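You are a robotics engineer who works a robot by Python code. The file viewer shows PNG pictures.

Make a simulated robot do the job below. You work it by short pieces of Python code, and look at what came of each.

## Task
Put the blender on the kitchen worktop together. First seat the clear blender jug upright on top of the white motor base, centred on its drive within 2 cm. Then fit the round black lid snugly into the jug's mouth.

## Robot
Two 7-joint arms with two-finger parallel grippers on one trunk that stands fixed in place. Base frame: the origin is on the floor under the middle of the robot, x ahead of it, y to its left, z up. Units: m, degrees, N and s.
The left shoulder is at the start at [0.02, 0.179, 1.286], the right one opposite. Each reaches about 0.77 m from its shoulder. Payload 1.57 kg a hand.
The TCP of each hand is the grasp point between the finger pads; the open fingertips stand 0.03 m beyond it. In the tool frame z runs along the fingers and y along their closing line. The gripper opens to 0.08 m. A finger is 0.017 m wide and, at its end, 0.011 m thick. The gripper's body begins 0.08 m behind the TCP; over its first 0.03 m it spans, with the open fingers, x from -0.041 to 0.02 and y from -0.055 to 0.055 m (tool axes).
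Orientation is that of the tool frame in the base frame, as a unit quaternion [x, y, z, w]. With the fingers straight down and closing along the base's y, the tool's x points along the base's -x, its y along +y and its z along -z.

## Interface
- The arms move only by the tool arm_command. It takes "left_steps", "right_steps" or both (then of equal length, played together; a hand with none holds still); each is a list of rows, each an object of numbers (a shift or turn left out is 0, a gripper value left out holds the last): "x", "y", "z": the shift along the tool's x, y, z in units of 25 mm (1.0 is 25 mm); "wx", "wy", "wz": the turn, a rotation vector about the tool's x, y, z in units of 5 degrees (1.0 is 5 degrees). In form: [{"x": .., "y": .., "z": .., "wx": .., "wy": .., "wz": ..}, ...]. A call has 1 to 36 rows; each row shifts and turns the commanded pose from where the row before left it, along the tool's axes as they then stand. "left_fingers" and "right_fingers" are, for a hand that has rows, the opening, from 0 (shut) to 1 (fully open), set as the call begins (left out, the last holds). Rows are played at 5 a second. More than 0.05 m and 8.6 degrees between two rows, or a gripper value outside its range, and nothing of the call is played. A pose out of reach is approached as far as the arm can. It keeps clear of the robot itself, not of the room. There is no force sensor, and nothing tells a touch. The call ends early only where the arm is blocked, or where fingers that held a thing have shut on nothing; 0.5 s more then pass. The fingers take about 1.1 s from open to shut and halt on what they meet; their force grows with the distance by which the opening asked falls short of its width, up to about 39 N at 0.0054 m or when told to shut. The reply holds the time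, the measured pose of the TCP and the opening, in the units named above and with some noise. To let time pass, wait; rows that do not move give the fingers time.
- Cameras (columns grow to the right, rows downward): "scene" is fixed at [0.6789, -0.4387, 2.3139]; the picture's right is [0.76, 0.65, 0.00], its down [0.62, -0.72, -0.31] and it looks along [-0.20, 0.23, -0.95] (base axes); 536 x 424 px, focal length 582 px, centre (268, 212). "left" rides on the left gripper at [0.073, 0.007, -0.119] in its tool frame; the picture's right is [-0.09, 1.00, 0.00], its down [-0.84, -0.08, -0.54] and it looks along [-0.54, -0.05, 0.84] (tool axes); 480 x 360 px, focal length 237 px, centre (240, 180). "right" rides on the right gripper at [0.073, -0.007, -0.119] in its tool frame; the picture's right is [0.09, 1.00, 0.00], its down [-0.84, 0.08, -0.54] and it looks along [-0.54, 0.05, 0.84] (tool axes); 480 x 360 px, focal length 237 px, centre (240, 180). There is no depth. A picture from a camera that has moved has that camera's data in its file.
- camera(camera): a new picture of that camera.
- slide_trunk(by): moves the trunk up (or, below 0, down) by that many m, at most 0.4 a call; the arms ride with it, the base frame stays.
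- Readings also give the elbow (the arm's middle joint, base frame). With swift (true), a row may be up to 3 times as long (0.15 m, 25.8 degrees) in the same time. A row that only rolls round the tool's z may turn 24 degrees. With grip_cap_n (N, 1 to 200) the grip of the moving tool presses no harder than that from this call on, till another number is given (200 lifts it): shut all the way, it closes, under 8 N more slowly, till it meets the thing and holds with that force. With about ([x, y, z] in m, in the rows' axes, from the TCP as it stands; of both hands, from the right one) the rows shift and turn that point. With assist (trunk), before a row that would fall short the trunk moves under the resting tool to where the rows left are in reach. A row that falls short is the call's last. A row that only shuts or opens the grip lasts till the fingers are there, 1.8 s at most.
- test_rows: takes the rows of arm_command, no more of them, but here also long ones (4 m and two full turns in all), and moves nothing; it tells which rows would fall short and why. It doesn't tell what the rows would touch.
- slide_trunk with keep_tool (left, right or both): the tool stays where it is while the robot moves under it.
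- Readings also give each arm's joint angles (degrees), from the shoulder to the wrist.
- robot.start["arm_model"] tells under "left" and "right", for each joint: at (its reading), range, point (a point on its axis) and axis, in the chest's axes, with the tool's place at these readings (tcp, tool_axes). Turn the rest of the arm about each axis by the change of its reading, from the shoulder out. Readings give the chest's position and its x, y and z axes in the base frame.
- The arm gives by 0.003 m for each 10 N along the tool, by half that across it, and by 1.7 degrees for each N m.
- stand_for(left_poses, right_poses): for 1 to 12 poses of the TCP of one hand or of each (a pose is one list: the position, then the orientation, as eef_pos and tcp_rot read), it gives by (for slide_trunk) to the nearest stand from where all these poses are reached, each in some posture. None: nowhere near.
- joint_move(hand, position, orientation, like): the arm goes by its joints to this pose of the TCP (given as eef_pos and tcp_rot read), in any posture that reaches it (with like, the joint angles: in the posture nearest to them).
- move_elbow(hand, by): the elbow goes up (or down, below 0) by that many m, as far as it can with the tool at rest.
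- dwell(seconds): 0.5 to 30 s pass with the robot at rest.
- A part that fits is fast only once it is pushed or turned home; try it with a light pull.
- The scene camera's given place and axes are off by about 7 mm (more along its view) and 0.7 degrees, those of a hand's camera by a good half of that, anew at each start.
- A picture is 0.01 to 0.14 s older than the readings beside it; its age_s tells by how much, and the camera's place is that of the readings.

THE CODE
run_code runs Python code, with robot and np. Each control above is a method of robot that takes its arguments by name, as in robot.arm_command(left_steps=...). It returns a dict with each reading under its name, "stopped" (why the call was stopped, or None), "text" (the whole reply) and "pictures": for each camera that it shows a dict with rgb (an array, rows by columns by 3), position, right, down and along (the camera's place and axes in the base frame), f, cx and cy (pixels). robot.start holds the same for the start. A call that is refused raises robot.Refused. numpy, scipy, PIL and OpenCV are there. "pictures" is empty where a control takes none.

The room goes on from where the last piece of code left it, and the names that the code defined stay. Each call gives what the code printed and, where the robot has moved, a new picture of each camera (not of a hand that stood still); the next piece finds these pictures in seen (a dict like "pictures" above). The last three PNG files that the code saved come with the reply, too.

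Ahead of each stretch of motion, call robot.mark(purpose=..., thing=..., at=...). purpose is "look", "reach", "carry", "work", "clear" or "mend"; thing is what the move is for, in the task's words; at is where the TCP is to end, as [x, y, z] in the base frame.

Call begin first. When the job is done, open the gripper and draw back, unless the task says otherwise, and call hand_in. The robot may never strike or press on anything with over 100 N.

Request:
begin()

```text
The code runs in /workdir/runs/start0.
clock: 0.0
left_eef_pos: [0.3339, 0.0553, 1.3408]
left_tcp_rot: [0.0, 1.0, 0.0, 0.0]
left_opening: 0.0802
left_joint angles: [118.6, 25.5, -74.0, 92.0, 119.6, -115.2, 77.0]
left_elbow: [0.257, 0.2777, 1.4248]
right_eef_pos: [0.3487, -0.3028, 1.3204]
right_tcp_rot: [0.001, 1.0, 0.0, 0.0]
right_opening: 0.08
right_joint angles: [-13.7, 133.6, 28.5, 92.6, 132.7, -95.6, 21.3]
right_elbow: [0.0957, -0.3815, 1.4858]
trunk travel left (down, up): [-0.34, 0.23]
chest position: [-0.0006, 0.0002, 1.287]
chest axes: [[1.0, 0.0, 0.0], [0.0, 1.0, 0.0], [0.0, 0.0, 1.0]]
at 0 s; pictures: scene, right, left
```

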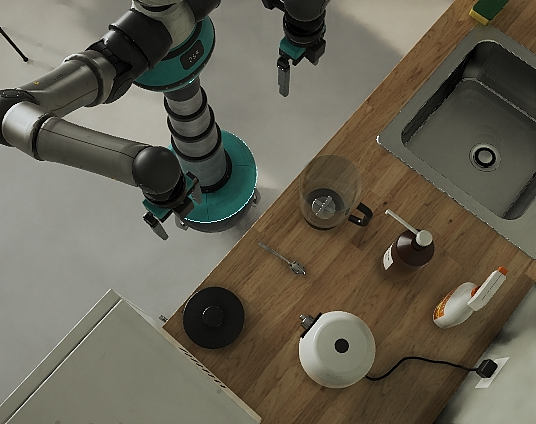

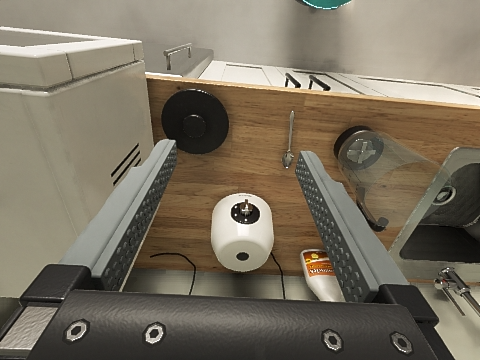

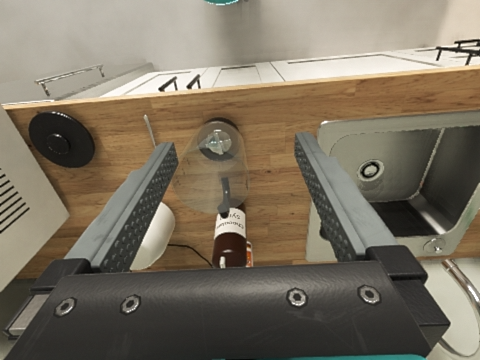

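```python
from PIL import Image
import json
S=robot.start
print({k:v for k,v in S.items() if k not in('pictures','text')})
for k,p in S['pictures'].items():
    print(k,{a:b for a,b in p.items() if a!='rgb'})
    im=Image.fromarray(p['rgb']); im.resize((im.width*3,im.height*3),Image.LANCZOS).save(k+'0.png')
```

```text
{'stopped': None, 'clock': 0.0, 'left_eef_pos': [0.3339, 0.0553, 1.3408], 'left_tcp_rot': [0.0, 1.0, 0.0, 0.0], 'left_opening': 0.0802, 'left_joint angles': [118.6, 25.5, -74.0, 92.0, 119.6, -115.2, 77.0], 'left_elbow': [0.257, 0.2777, 1.4248], 'right_eef_pos': [0.3487, -0.3028, 1.3204], 'right_tcp_rot': [0.001, 1.0, 0.0, 0.0], 'right_opening': 0.08, 'right_joint angles': [-13.7, 133.6, 28.5, 92.6, 132.7, -95.6, 21.3], 'right_elbow': [0.0957, -0.3815, 1.4858], 'trunk travel left (down, up)': [-0.34, 0.23], 'chest position': [-0.0006, 0.0002, 1.287], 'chest axes': [[1.0, 0.0, 0.0], [0.0, 1.0, 0.0], [0.0, 0.0, 1.0]], 'arm_model': {'left': {'at': [118.56, 25.52, -73.97, 91.99, 119.57, -115.17, 76.97], 'range': [[-66.0, 170.0], [-23.0, 147.0], [-147.0, 147.0], [2.0, 144.0], [-164.0, 164.0], [-115.0, 115.0], [-172.0, 172.0]], 'point': [[0.02, 0.1132, 0.0], [0.02, 0.1792, 0.0], [0.0892, 0.2169, 0.0377], [0.2574, 0.2801, 0.1381], [0.2976, 0.2156, 0.1873], [0.3349, 0.0544, 0.265], [0.3349, 0.0544, 0.21]], 'axis': [[0.0, -1.0, 0.0], [-0.4781, 0.0, 0.8783], [-0.7926, -0.4308, -0.4314], [0.564, -0.2492, -0.7873], [-0.204, 0.8818, -0.4252], [-0.9743, -0.2254, 0.0002], [0.0002, 0.0, 1.0]], 'slides': [False, False, False, False, False, False, False], 'tcp': [0.3348, 0.0544, 0.055], 'tool_axes': [[-1.0, 0.0, 0.0002], [0.0, 1.0, 0.0], [-0.0002, 0.0, -1.0]]}, 'right': {'at': [-13.66, 133.62, 28.48, 92.58, 132.72, -95.59, 21.34], 'range': [[-66.0, 170.0], [-23.0, 147.0], [-147.0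, 147.0], [2.0, 144.0], [-164.0, 164.0], [-115.0, 115.0], [-172.0, 172.0]], 'point': [[0.02, -0.1132, 0.0], [0.02, -0.1792, 0.0], [0.0342, -0.2425, 0.0586], [0.0939, -0.3807, 0.1988], [0.1795, -0.3697, 0.2263], [0.349, -0.3037, 0.2442], [0.349, -0.3037, 0.1892]], 'axis': [[0.0, -1.0, 0.0], [-0.9717, 0.0, 0.2362], [0.1629, -0.7239, 0.6704], [-0.3132, 0.6064, 0.7309], [0.9273, 0.3613, 0.0976], [0.363, -0.9318, 0.0004], [0.0003, -0.0003, -1.0]], 'slides': [False, False, False, False, False, False, False], 'tcp': [0.3491, -0.3037, 0.0342], 'tool_axes': [[-1.0, 0.001, -0.0003], [0.001, 1.0, -0.0003], [0.0003, -0.0003, -1.0]]}}}
scene {'position': array([ 0.6789, -0.4387,  2.3139]), 'right': array([0.7572, 0.6532, 0.    ]), 'down': array([ 0.6214, -0.7203, -0.3084]), 'along': array([-0.2014,  0.2335, -0.9513]), 'f': 582.5, 'cx': 268.0, 'cy': 212.0, 'age_s': 0.028}
right {'position': array([ 0.2756, -0.3102,  1.4399]), 'right': array([-9.030e-02,  9.959e-01, -9.000e-04]), 'down': array([0.8365, 0.0764, 0.5426]), 'along': array([ 0.5404,  0.0482, -0.84  ]), 'f': 236.7, 'cx': 240.0, 'cy': 180.0, 'age_s': 0.05}
left {'position': array([0.2617, 0.0615, 1.4603]), 'right': array([9.350e-02, 9.956e-01, 9.000e-04]), 'down': array([ 0.8375, -0.0791,  0.5408]), 'along': array([ 0.5385, -0.0498, -0.8412]), 'f': 236.7, 'cx': 240.0, 'cy': 180.0, 'age_s': 0.04}
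at 0 s; pictures: scene0.png, right0.png, left0.png
```

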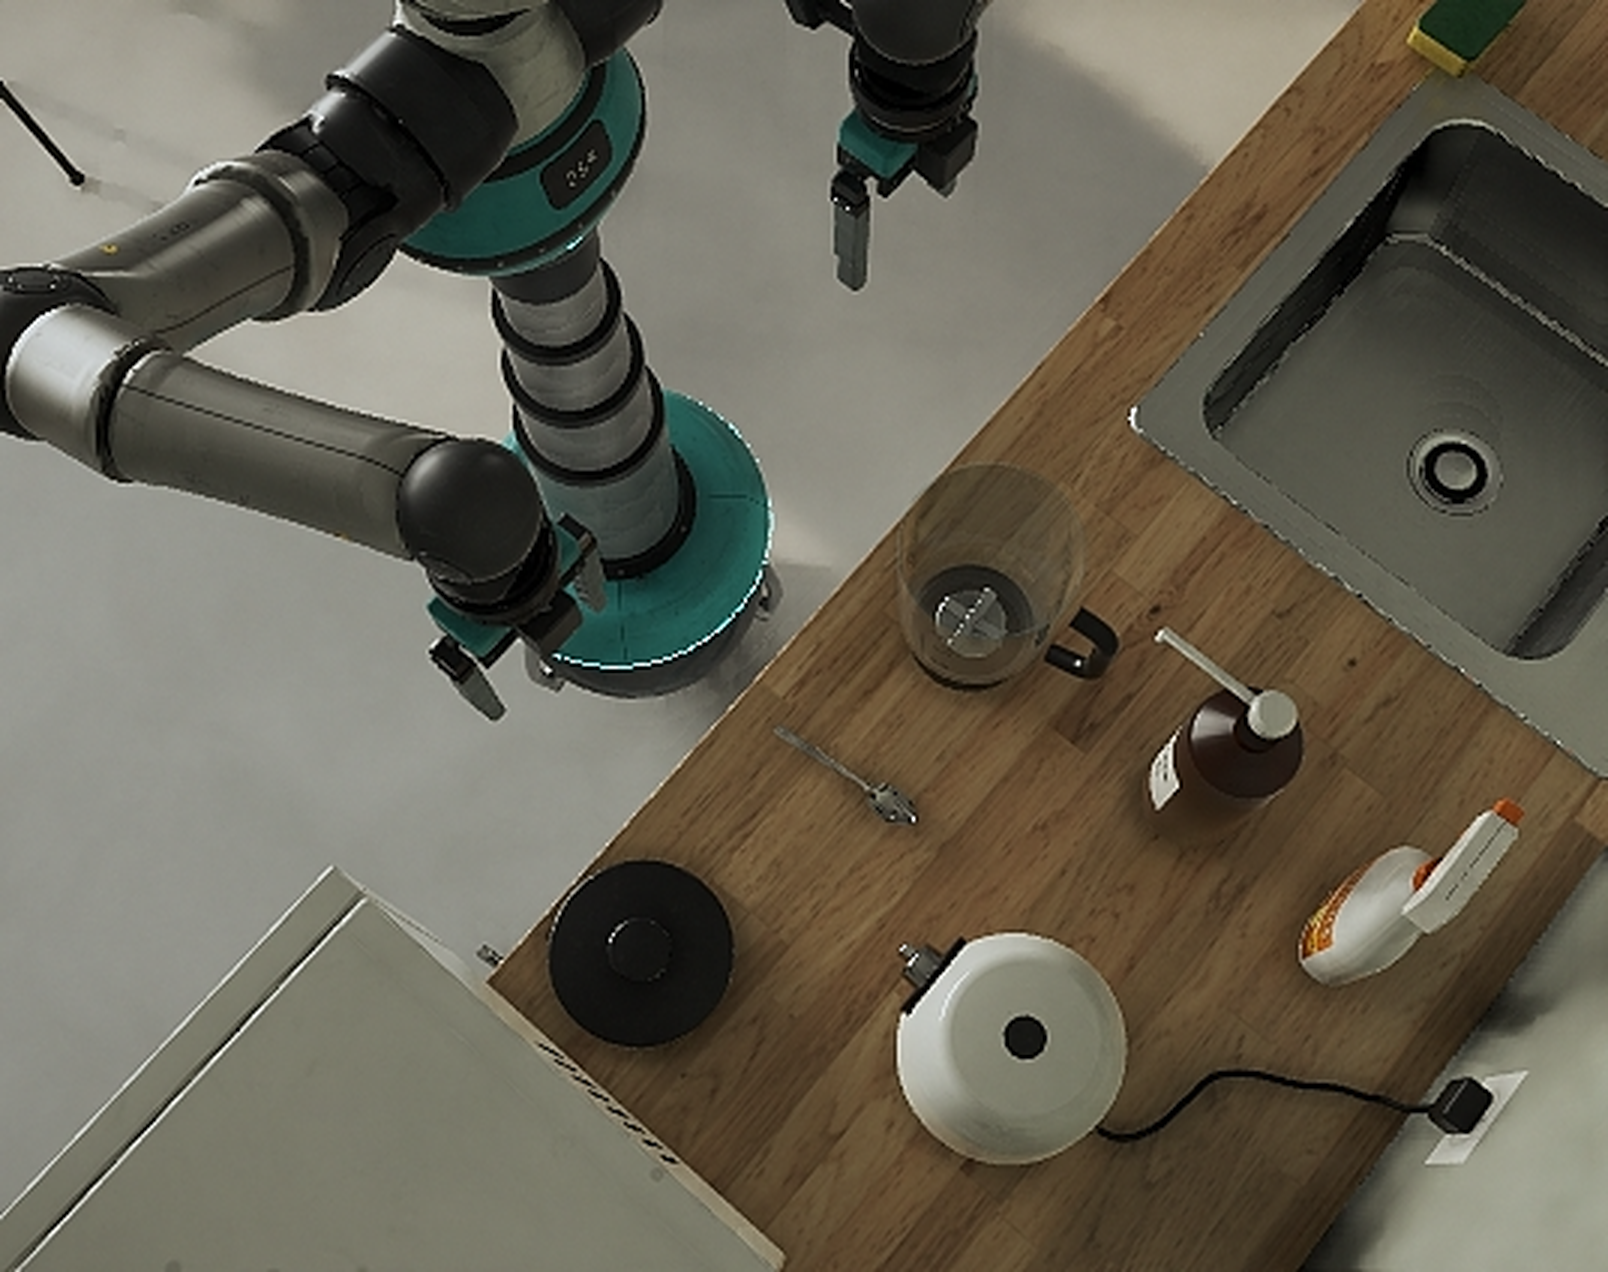

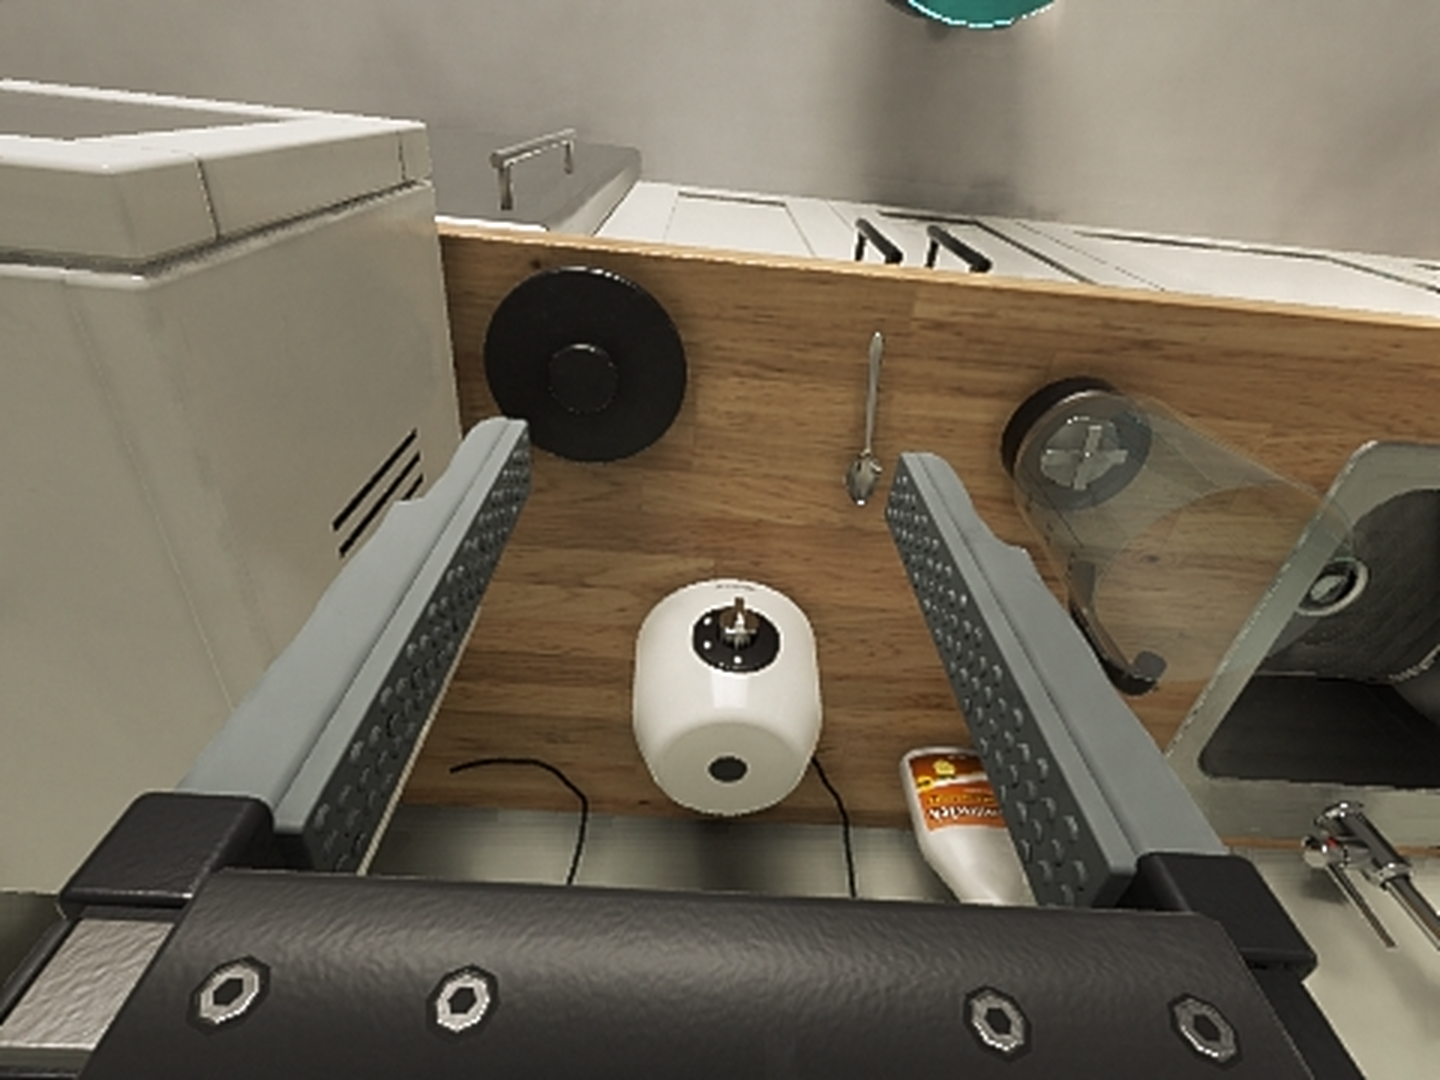

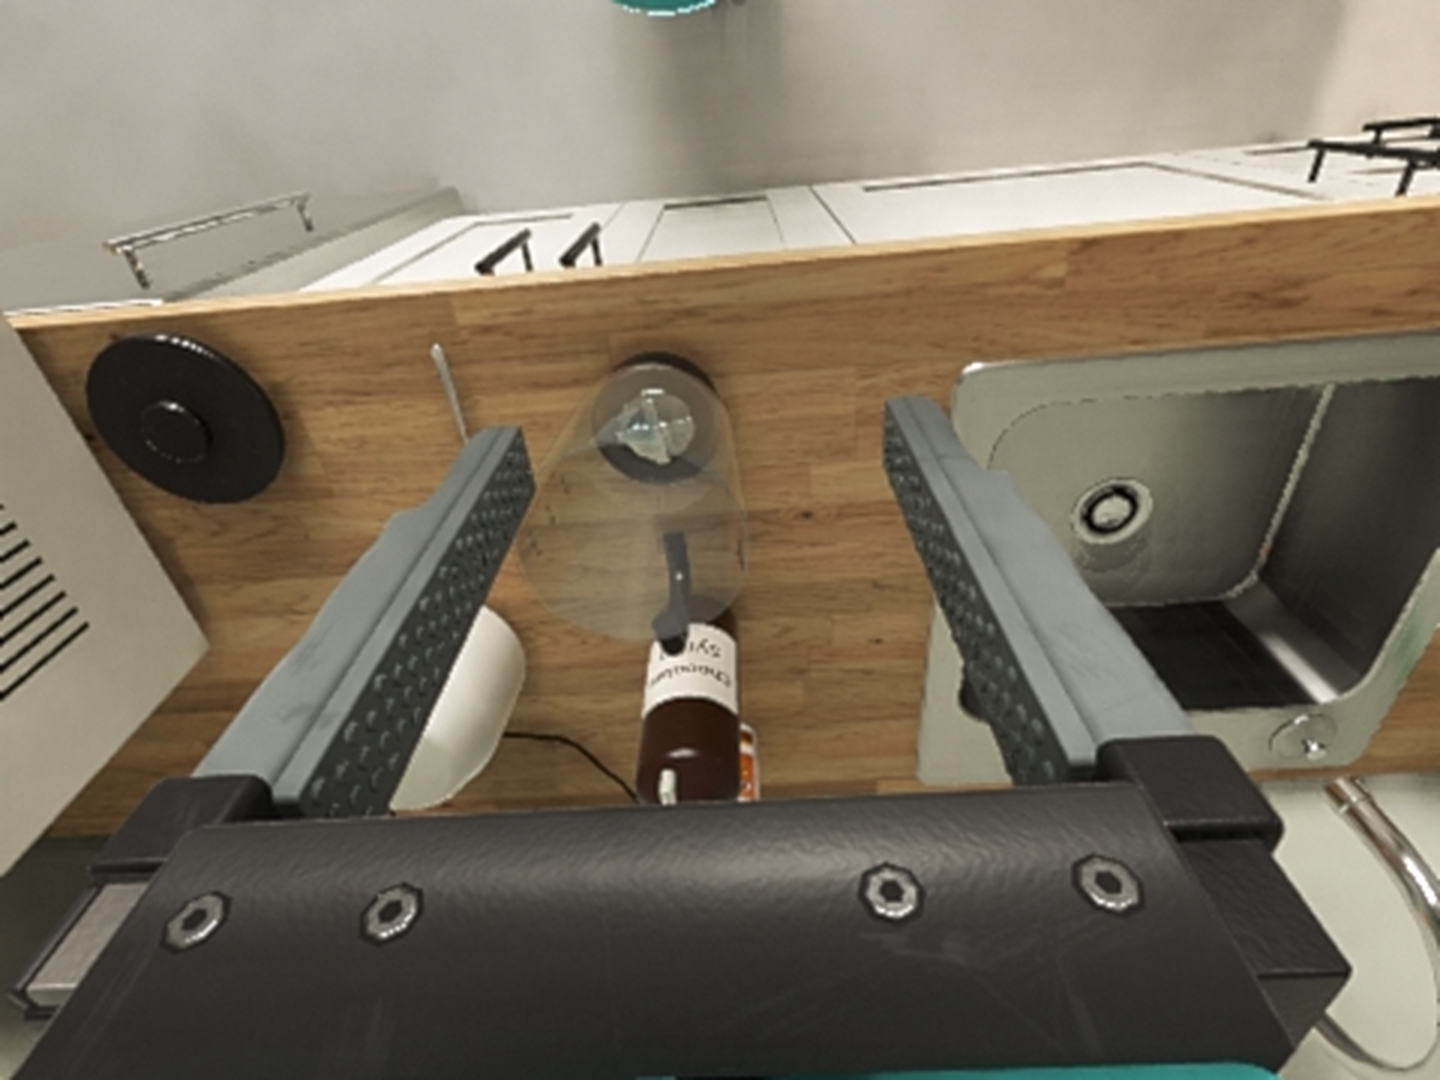

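```python
from PIL import ImageDraw
from scipy.spatial.transform import Rotation as R
P0=S['pictures']
def ray(p,u,v):
    d=np.array(p['along'])+np.array(p['right'])*(u-p['cx'])/p['f']+np.array(p['down'])*(v-p['cy'])/p['f']
    return np.array(p['position']),d/np.linalg.norm(d)
def tri(obs):
    A=np.zeros((3,3));b=np.zeros(3);rs=[ray(*o) for o in obs]
    for o,d in rs:
        M=np.eye(3)-np.outer(d,d);A+=M;b+=M@o
    x=np.linalg.solve(A,b)
    return x.round(4),[round(float(np.linalg.norm(np.cross(x-o,d))),4) for o,d in rs]
def atz(p,u,v,z):
    o,d=ray(p,u,v);return o+d*(z-o[2])/d[2]
def proj(p,X):
    X=np.asarray(X)-np.array(p['position']);z=X@np.array(p['along'])
    return np.stack([p['cx']+p['f']*(X@np.array(p['right']))/z,p['cy']+p['f']*(X@np.array(p['down']))/z],-1)
def crop(p,box,s,name,gain=1.0,gamma=1.0,curves=(),grid=True):
    a=(np.clip((p['rgb']/255.)**gamma*gain,0,1)*255).astype(np.uint8)
    im=Image.fromarray(a).crop(box);im=im.resize((im.width*s,im.height*s),Image.BICUBIC)
    d=ImageDraw.Draw(im)
    if grid:
        for u in range((box[0]+9)//10*10,box[2],10):
            d.line([((u-box[0])*s,0),((u-box[0])*s,8)],fill='yellow');d.text(((u-box[0])*s+2,8),str(u),fill='yellow')
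        for v in range((box[1]+9)//10*10,box[3],10):
            d.line([(0,(v-box[1])*s),(8,(v-box[1])*s)],fill='yellow');d.text((10,(v-box[1])*s-4),str(v),fill='yellow')
    for c,col in curves:
        uv=(proj(p,c).reshape(-1,2)-np.array(box[:2]))*s
        for q in uv: d.ellipse([q[0]-1,q[1]-1,q[0]+1,q[1]+1],fill=col)
    im.save(name);return im
sc,ri,le=P0['scene'],P0['right'],P0['left']
print('knob',tri([(sc,639/3,949/3),(ri,582/3,378/3),(le,173/3,433/3)]))
print('spoon end',tri([(sc,777/3,731/3),(ri,878/3,333/3),(le,436/3,346/3)]))
print('spoon tip',tri([(sc,915/3,822/3),(ri,861/3,505/3)]))
print('drive',tri([(sc,1025/3,1037/3),(ri,727/3,768/3)]))
print('blade',tri([(sc,970/3,620/3),(ri,1083/3,455/3),(le,653/3,428/3)]))
print('sink drain',tri([(sc,1455/3,472/3),(le,1110/3,510/3)]))
print('sink corner',tri([(sc,1133/3,417/3),(le,965/3,370/3),(ri,1362/3,448/3)]))
crop(sc,(285,140,395,245),10,'a.png',gamma=.8)
crop(ri,(320,110,470,245),8,'b.png')
crop(le,(160,105,270,235),8,'c.png')
```

```text
knob (array([ 0.4575, -0.3866,  0.9489]), [0.0064, 0.0078, 0.0069])
spoon end (array([ 0.4183, -0.1755,  0.9095]), [0.0041, 0.0052, 0.0049])
spoon tip (array([ 0.5571, -0.1644,  0.9327]), [0.004, 0.004])
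drive (array([ 0.7237, -0.2599,  1.0714]), [0.0045, 0.0045])
blade (array([ 0.4852, -0.0095,  0.9494]), [0.0053, 0.0054, 0.0042])
sink drain (array([0.7166, 0.4761, 0.7545]), [0.0049, 0.0049])
sink corner (array([0.4734, 0.2399, 0.9123]), [0.0078, 0.0028, 0.0077])
at 0 s; pictures: a.png, b.png, c.png
```

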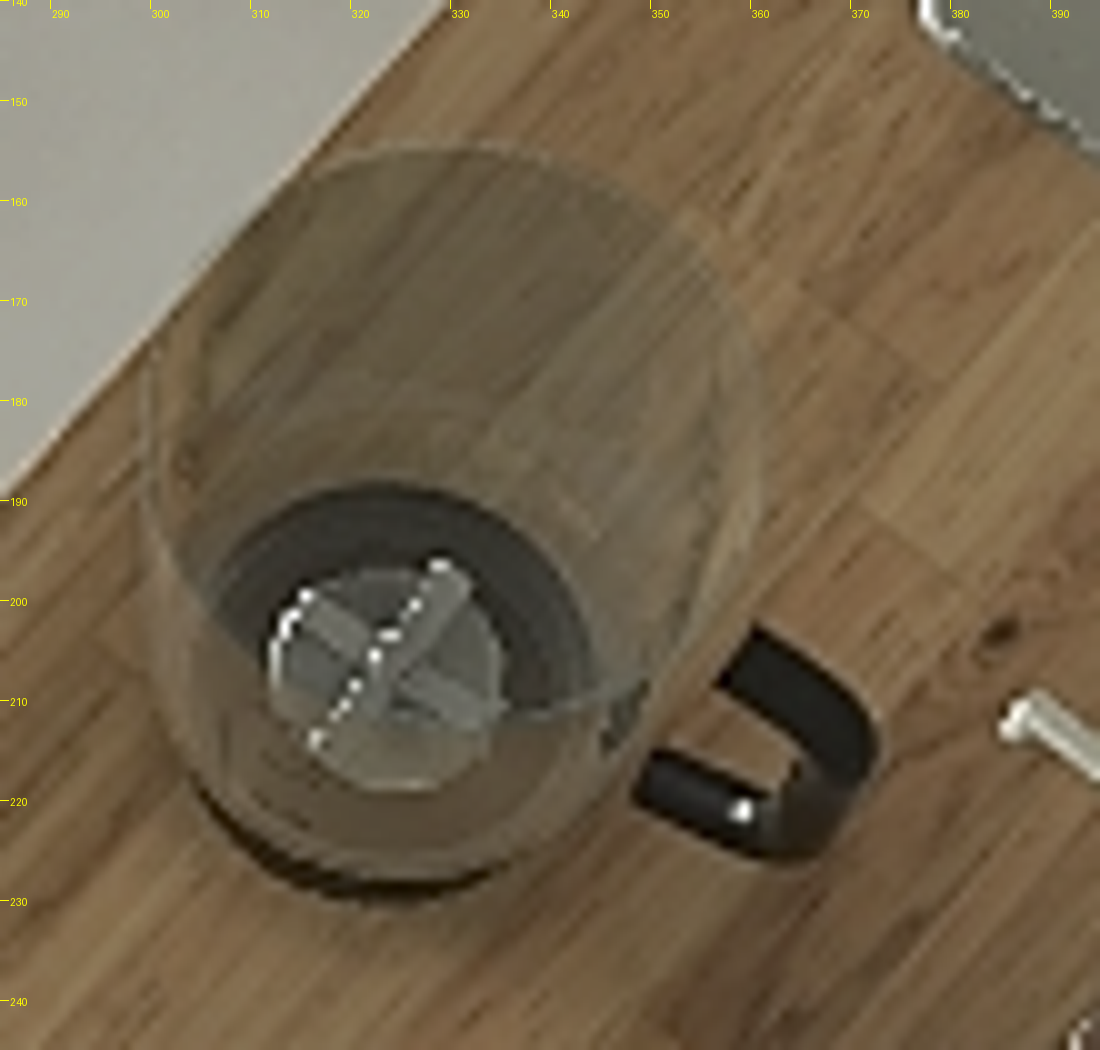

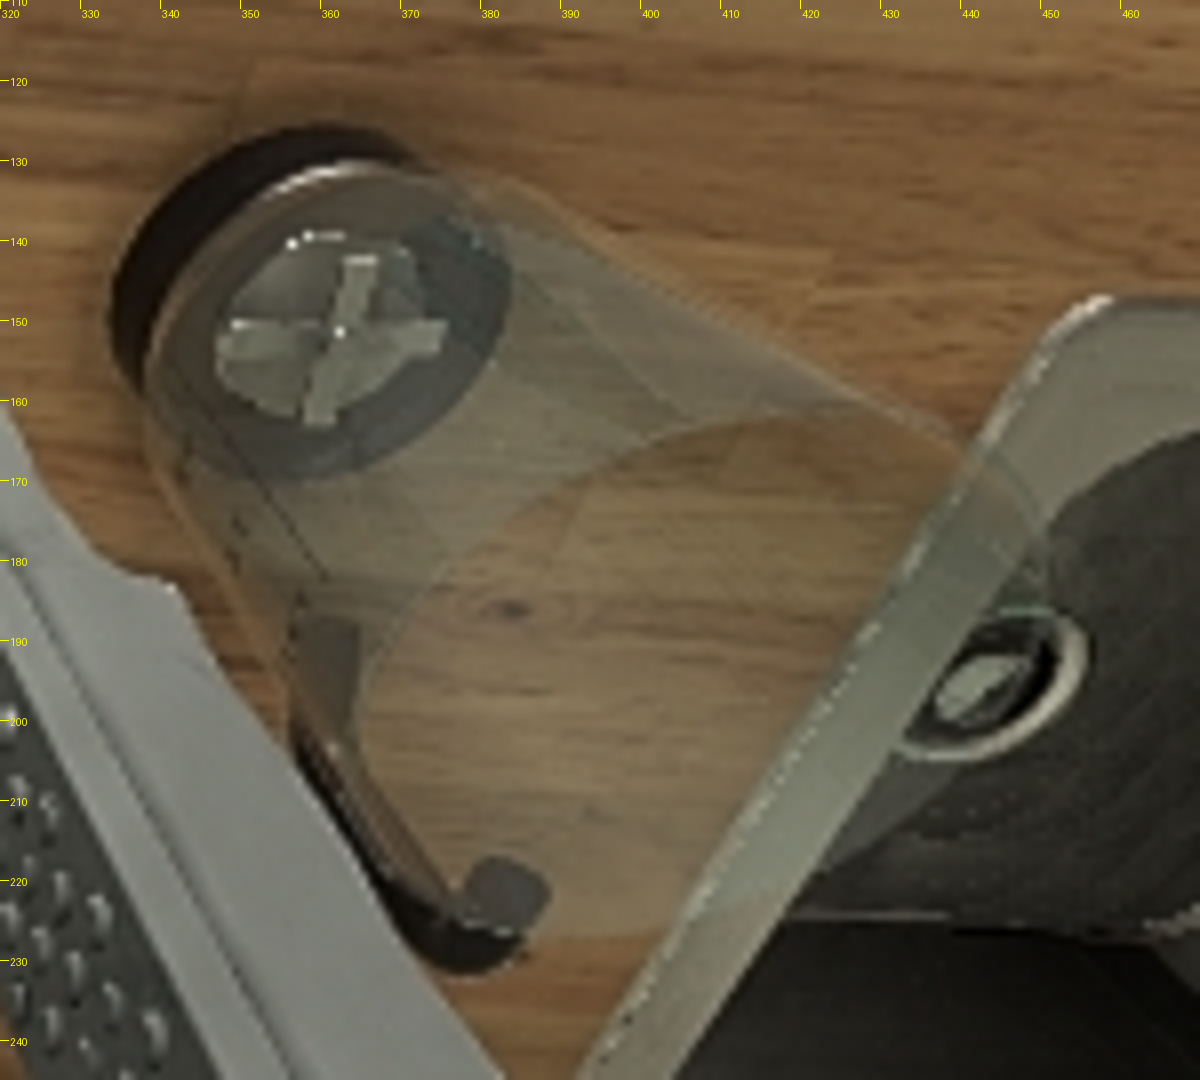

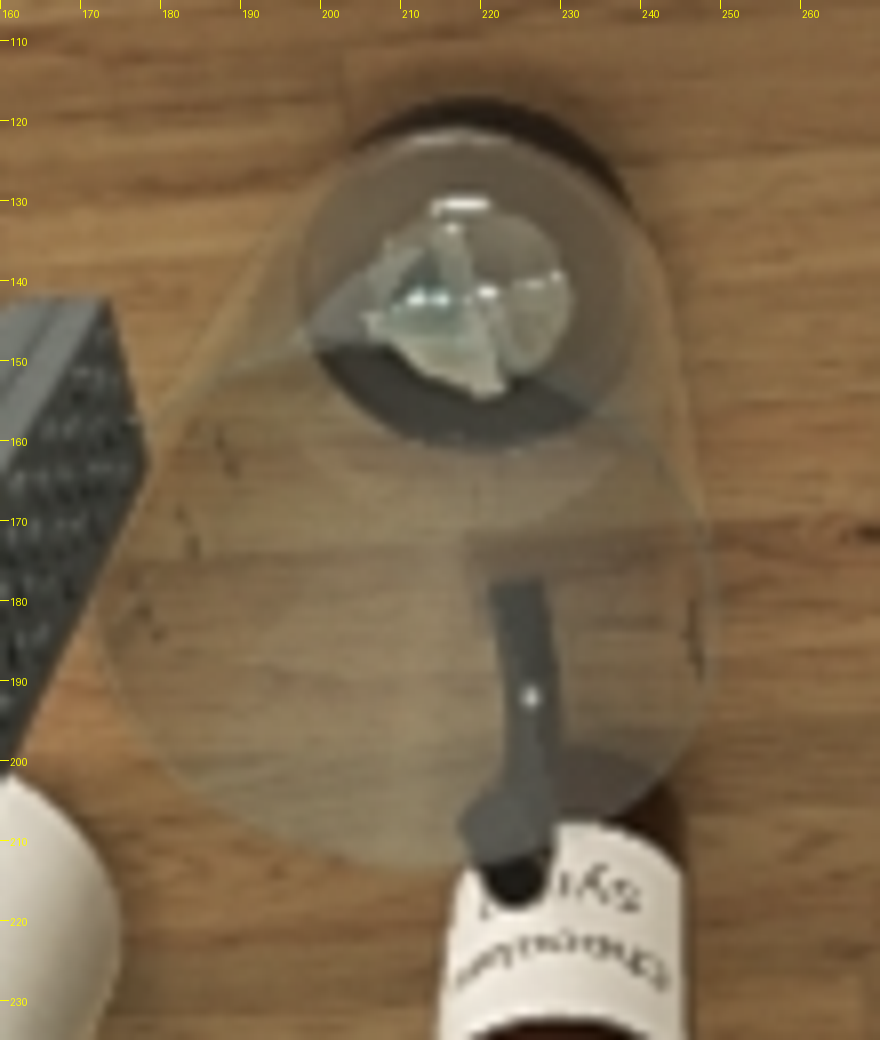

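```python
import cv2
def avg(cam,n=4):
    ps=[robot.camera(camera=cam)['pictures'][cam] for _ in range(n)]
    p=dict(ps[0]);p['rgb']=np.mean([q['rgb'].astype(float) for q in ps],0).round().astype(np.uint8)
    for k in('position','right','down','along'):p[k]=np.mean([q[k] for q in ps],0)
    return p
sc,ri,le=avg('scene'),avg('right'),avg('left')
for p in(sc,ri,le):print(p['position'],p['along'])
def rect(p,z,x0=.33,x1=1.03,y0=-.55,y1=.35,res=.001):
    xs=np.arange(x0,x1,res);ys=np.arange(y0,y1,res)
    X,Y=np.meshgrid(xs,ys,indexing='ij')
    uv=proj(p,np.stack([X,Y,np.full_like(X,z)],-1)).astype(np.float32)-.5
    return cv2.remap(p['rgb'],uv[...,0],uv[...,1],cv2.INTER_CUBIC)
for n,p in zip('abc',(sc,ri,le)):Image.fromarray(rect(p,.915)).save(n+'.png')
```

```text
[ 0.6789 -0.4387  2.3139] [-0.2014  0.2335 -0.9513]
[ 0.2756 -0.3102  1.4399] [ 0.5404  0.0482 -0.84  ]
[0.2617 0.0615 1.4603] [ 0.5385 -0.0498 -0.8412]
at 0 s; pictures: a.png, b.png, c.png
```

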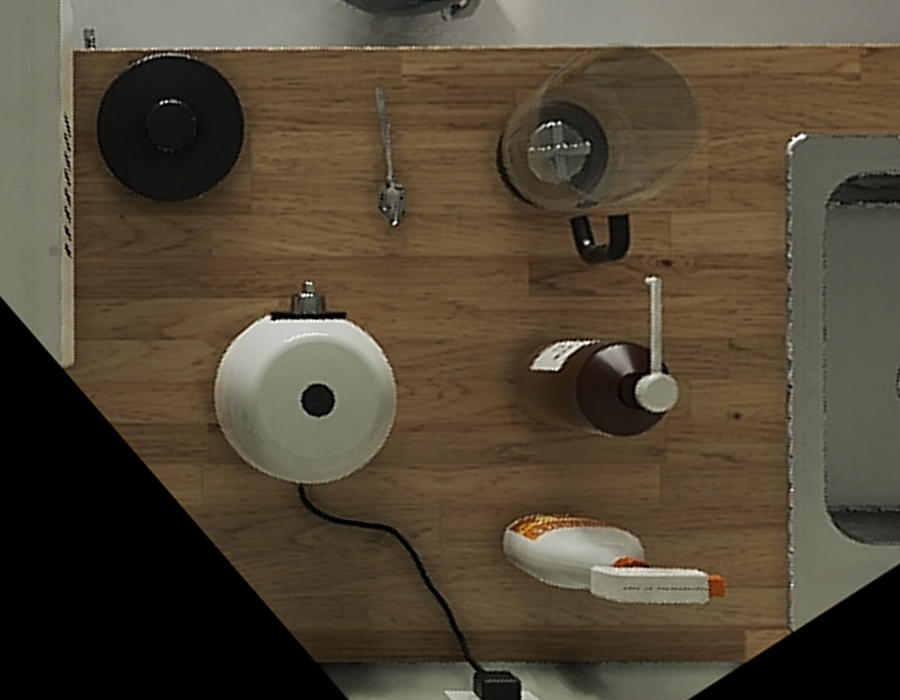

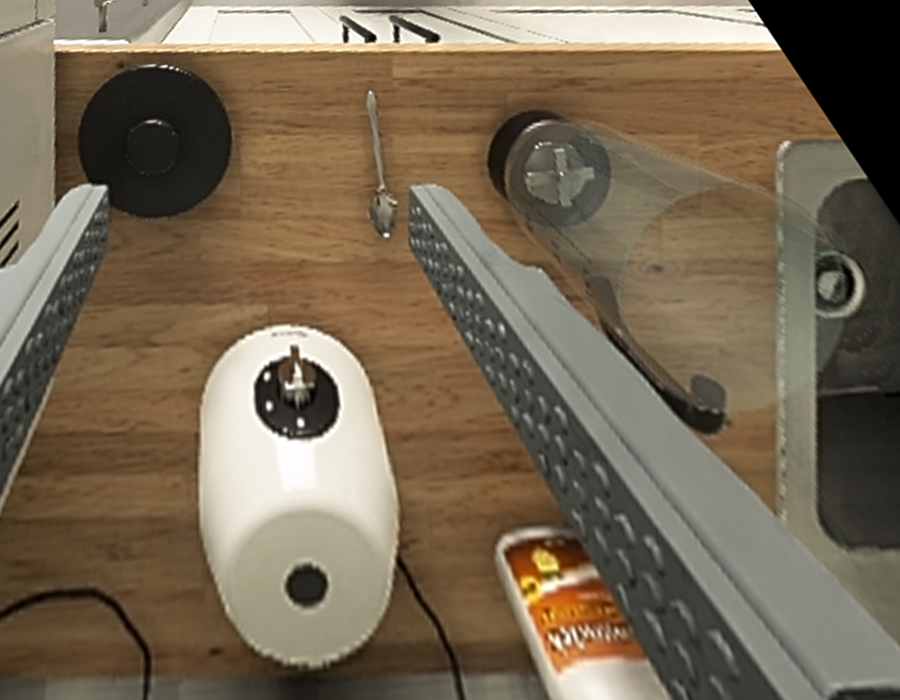

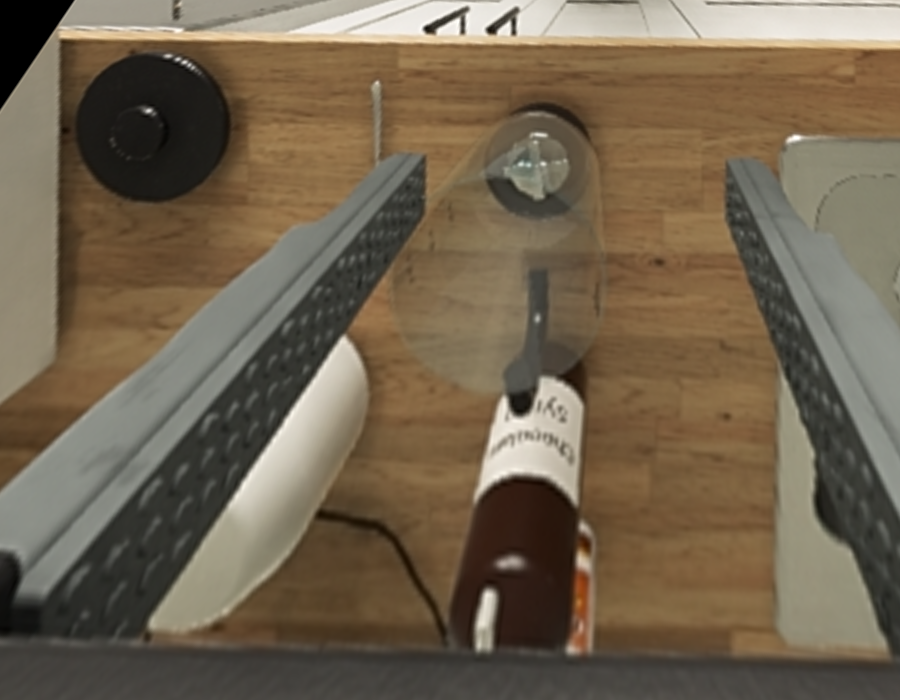

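```python
from scipy.optimize import least_squares
def hp(im):
    g=np.log(cv2.cvtColor(im,cv2.COLOR_RGB2GRAY).astype(np.float32)+10)
    return cv2.GaussianBlur(g,(0,0),1.5)-cv2.GaussianBlur(g,(0,0),8)
def wood(im):
    f=cv2.GaussianBlur(im,(0,0),1).astype(float)
    return (f[...,0]>1.5*f[...,2])&(f[...,0]>1.13*f[...,1])&(f[...,1]>1.2*f[...,2])&(f[...,0]>45)
Rs=[rect(p,.915) for p in(sc,ri,le)];H=[hp(r) for r in Rs];W=[cv2.erode(wood(r).astype(np.uint8),np.ones((9,9))) for r in Rs]
cams=[sc,ri,le];M=[]
h=26;s=24
for a,b in((0,1),(0,2),(1,2)):
    n=0
    for i in range(75,640,25):
        for j in range(75,845,25):
            if W[a][i-h:i+h+1,j-h:j+h+1].mean()<.98:continue
            c=cv2.matchTemplate(H[b][i-h-s:i+h+s+1,j-h-s:j+h+s+1],H[a][i-h:i+h+1,j-h:j+h+1],cv2.TM_CCOEFF_NORMED)
            k=np.unravel_index(c.argmax(),c.shape)
            if c.max()<.7 or min(k)==0 or max(k)==2*s:continue
            i2,j2=i+k[0]-s,j+k[1]-s
            if W[b][i2-h:i2+h+1,j2-h:j2+h+1].mean()<.98:continue
            sub=lambda l,m,r:.5*(l-r)/(l-2*m+r)
            i2+=sub(*c[k[0]-1:k[0]+2,k[1]]);j2+=sub(*c[k[0],k[1]-1:k[1]+2])
            M.append((a,proj(cams[a],[.33+i*.001,-.55+j*.001,.915]),b,proj(cams[b],[.33+i2*.001,-.55+j2*.001,.915])));n+=1
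    print(a,b,n)
def adj(p,x):
    q=dict(p);r=R.from_rotvec(x[3:6]);q['position']=np.array(p['position'])+x[:3]
    for k in('right','down','along'):q[k]=r.apply(np.array(p[k]))
    return q
sig=np.r_[[.007]*2,.012,[np.radians(.7)]*3,[.004]*3,[np.radians(.4)]*3,[.004]*3,[np.radians(.4)]*3]/1.5
def res(x):
    cs=[adj(cams[i],x[6*i:6*i+6]) for i in range(3)]
    r=np.concatenate([(atz(cs[a],*ua,x[18])-atz(cs[b],*ub,x[18]))[:2]/np.array([.0007,.0015]) for a,ua,b,ub in M])
    r=np.sign(r)*np.sqrt(np.log1p(r*r))
    return np.r_[r,x[:18]/sig]
x0=np.zeros(19);x0[18]=.915
o=least_squares(res,x0,x_scale=.01);xb=o.x
print(xb[:18].reshape(3,6)*[1000,1000,1000,57.3,57.3,57.3],xb[18],np.median(np.abs(o.fun)),np.sqrt(np.diag(np.linalg.inv(o.jac.T@o.jac))).round(4))
SC,RI,LE=[adj(cams[i],xb[6*i:6*i+6]) for i in range(3)]
print('knob',tri([(SC,639/3,949/3),(RI,582/3,378/3),(LE,173/3,433/3)]))
print('spoon end',tri([(SC,777/3,731/3),(RI,878/3,333/3),(LE,436/3,346/3)]))
print('drive',tri([(SC,1025/3,1037/3),(RI,727/3,768/3)]))
print('blade',tri([(SC,970/3,620/3),(RI,1083/3,455/3),(LE,653/3,428/3)]))
print('sink drain',tri([(SC,1455/3,472/3),(LE,1110/3,510/3)]))
crop(sc,(170,275,260,360),10,'a.png',gamma=.5)
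crop(ri,(150,78,240,165),10,'b.png',gamma=.5)
crop(le,(20,100,105,178),10,'c.png',gamma=.5)
```

```text
0 1 91
0 2 93
1 2 44
[[-2.7937611   2.31310382  4.15316243 -0.50263575  0.05046716 -0.39631354]
 [-1.58088848 -0.1680318  -3.13497156  0.34943495  0.35256078 -0.19840796]
 [ 2.49209481 -0.58742691  2.67474026 -0.453771    0.1350965   0.43810815]] 0.9162565621645583 0.14970124866190432 [0.0034 0.0034 0.0055 0.0023 0.0021 0.0028 0.0019 0.002  0.0019 0.0013
 0.0011 0.0029 0.0019 0.0022 0.0019 0.001  0.001  0.0029 0.0039]
knob (array([ 0.4555, -0.3893,  0.9521]), [0.0007, 0.0008, 0.0004])
spoon end (array([ 0.4164, -0.1792,  0.914 ]), [0.001, 0.0012, 0.0003])
drive (array([ 0.7215, -0.2633,  1.0639]), [0.0004, 0.0004])
blade (array([ 0.4835, -0.0136,  0.9513]), [0.0008, 0.0004, 0.0005])
sink drain (array([0.7191, 0.474 , 0.7429]), [0.0005, 0.0005])
at 0 s; pictures: a.png, b.png, c.png
```

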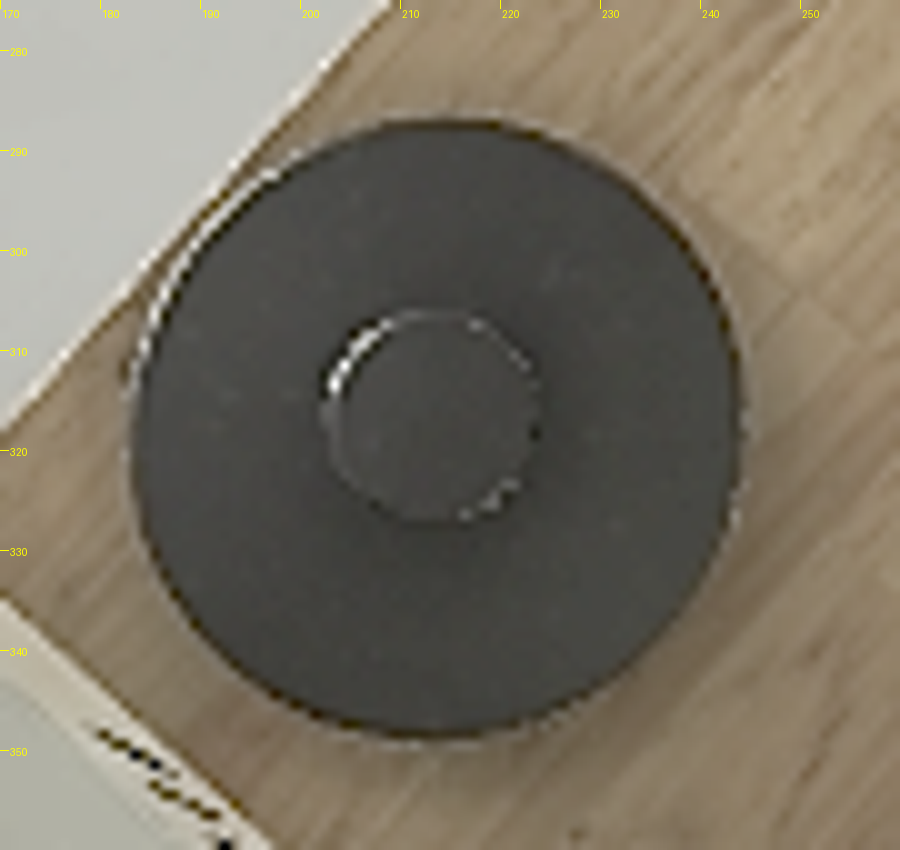

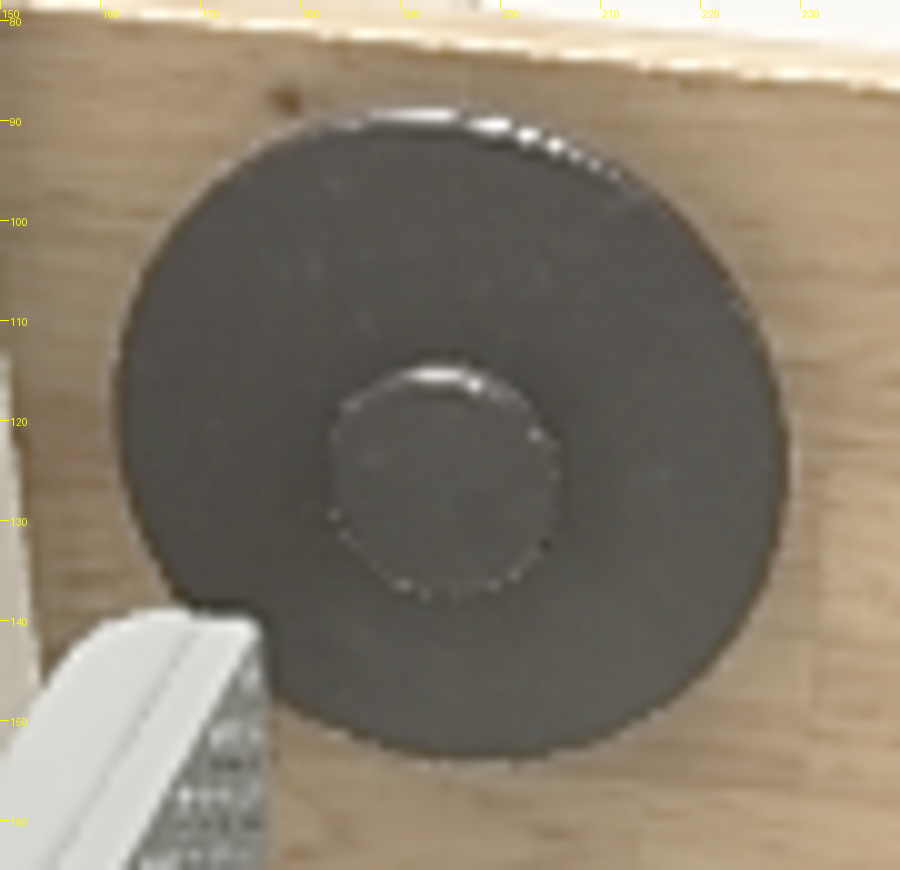

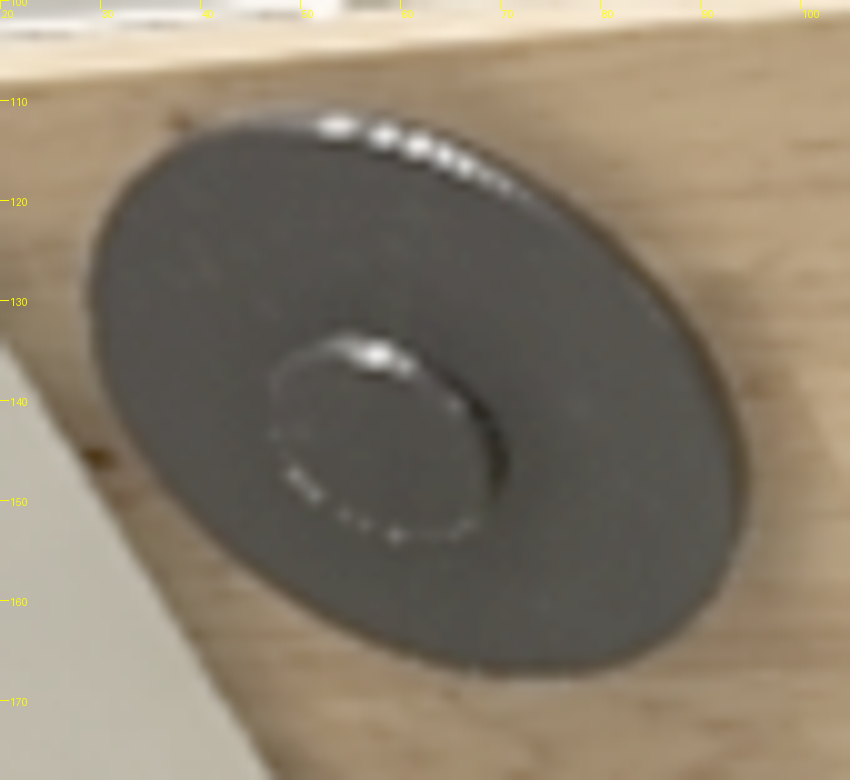

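```python
def pts(box,s,L):return [(box[0]+u/s,box[1]+v/s) for u,v in L]
def fitc(obs,x0,fixz=None,fixr=None):
    def f(x):
        z=x[2] if fixz is None else fixz; r=x[3] if fixr is None else fixr
        return [np.linalg.norm(atz(p,u,v,z)[:2]-x[:2])-r for p,L in obs for u,v in L]
    o=least_squares(f,x0);x=o.x
    if fixz is not None:x[2]=fixz
    if fixr is not None:x[3]=fixr
    return x.round(4),round(float(np.std(o.fun)),4)
def circ(c,n=90):
    t=np.linspace(0,2*np.pi,n,endpoint=False);return np.stack([c[0]+c[3]*np.cos(t),c[1]+c[3]*np.sin(t),np.full(n,c[2])],-1)
rim,e=fitc([(SC,pts((285,140),10,[(440,143),(320,170),(560,157),(680,215),(748,320),(767,440),(142,400),(160,540),(530,718),(630,685),(210,612)])),
 (RI,pts((320,110),8,[(800,405),(700,420),(600,452),(500,520),(420,600),(360,700),(520,935),(640,935),(780,880),(1050,560),(1020,490),(950,435)])),
 (LE,pts((160,105),8,[(420,872),(280,845),(170,770),(105,660),(200,385),(300,345),(620,425),(700,530),(718,630),(680,750),(600,822)]))],[.48,-.01,1.12,.066]);print('rim',rim,e)
foot,e=fitc([(SC,pts((285,140),10,[(190,790),(260,870),(370,905),(470,885)])),
 (RI,pts((320,110),8,[(330,123),(240,140),(160,205),(112,290),(118,360)])),
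 (LE,pts((160,105),8,[(370,130),(470,95),(560,120),(620,180)]))],[.48,-.01,.92,.05],fixz=.917);print('foot',foot,e)
lid,e=fitc([(SC,pts((170,275),10,[(440,117),(620,180),(744,410),(660,640),(430,742),(220,660),(131,470),(200,225)])),
 (RI,pts((150,78),10,[(430,108),(650,190),(790,460),(720,670),(480,760),(300,715),(115,420),(190,200)])),
 (LE,pts((20,100),10,[(88,300),(150,160),(330,112),(560,205),(700,350),(750,490),(690,630),(540,678),(350,630),(170,490)]))],[.45,-.39,.93,.07]);print('lid',lid,e)
knob,e=fitc([(SC,pts((170,275),10,[(430,310),(530,360),(540,430),(500,503),(430,523),(325,410),(360,335)])),
 (RI,pts((150,78),10,[(435,365),(540,428),(560,480),(515,580),(430,598),(332,517),(330,440)])),
 (LE,pts((20,100),10,[(345,338),(410,355),(462,402),(490,470),(465,530),(395,538),(310,495),(270,430),(280,365)]))],[.45,-.39,.95,.025]);print('knob',knob,e)
print('handle top',tri([(SC,358.5,205.5),(RI,320+505/8,110+895/8),(LE,160+497/8,105+825/8)]))
print('micro top front corner',tri([(SC,333/3,868/3),(RI,130/3,170/3)]),tri([(SC,368/3,898/3),(RI,140/3,285/3)]))
print('pump tip',tri([(SC,1160/3,635/3),(LE,668/3,773/3)]))
crop(SC,(285,295,395,400),10,'a.png',gamma=1.5)
crop(RI,(195,185,290,280),10,'b.png',gamma=1.8)
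crop(RI,(320,110,470,245),7,'c.png',curves=[(circ(rim),'red'),(circ(foot),'cyan')])
```

```text
rim [ 0.4856 -0.0121  1.1201  0.0687] 0.0011
foot [ 0.4845 -0.0122  0.917   0.051 ] 0.0006
lid [ 0.4562 -0.3891  0.935   0.0734] 0.0007
knob [ 0.4563 -0.3892  0.9512  0.0254] 0.0007
handle top (array([ 0.5624, -0.0045,  1.0953]), [0.0012, 0.0012, 0.0012])
micro top front corner (array([ 0.3097, -0.4863,  1.1939]), [0.0012, 0.0012]) (array([ 0.3424, -0.486 ,  1.2041]), [0.0004, 0.0004])
pump tip (array([ 0.6209, -0.0043,  1.169 ]), [0.0002, 0.0002])
at 0 s; pictures: a.png, b.png, c.png
```

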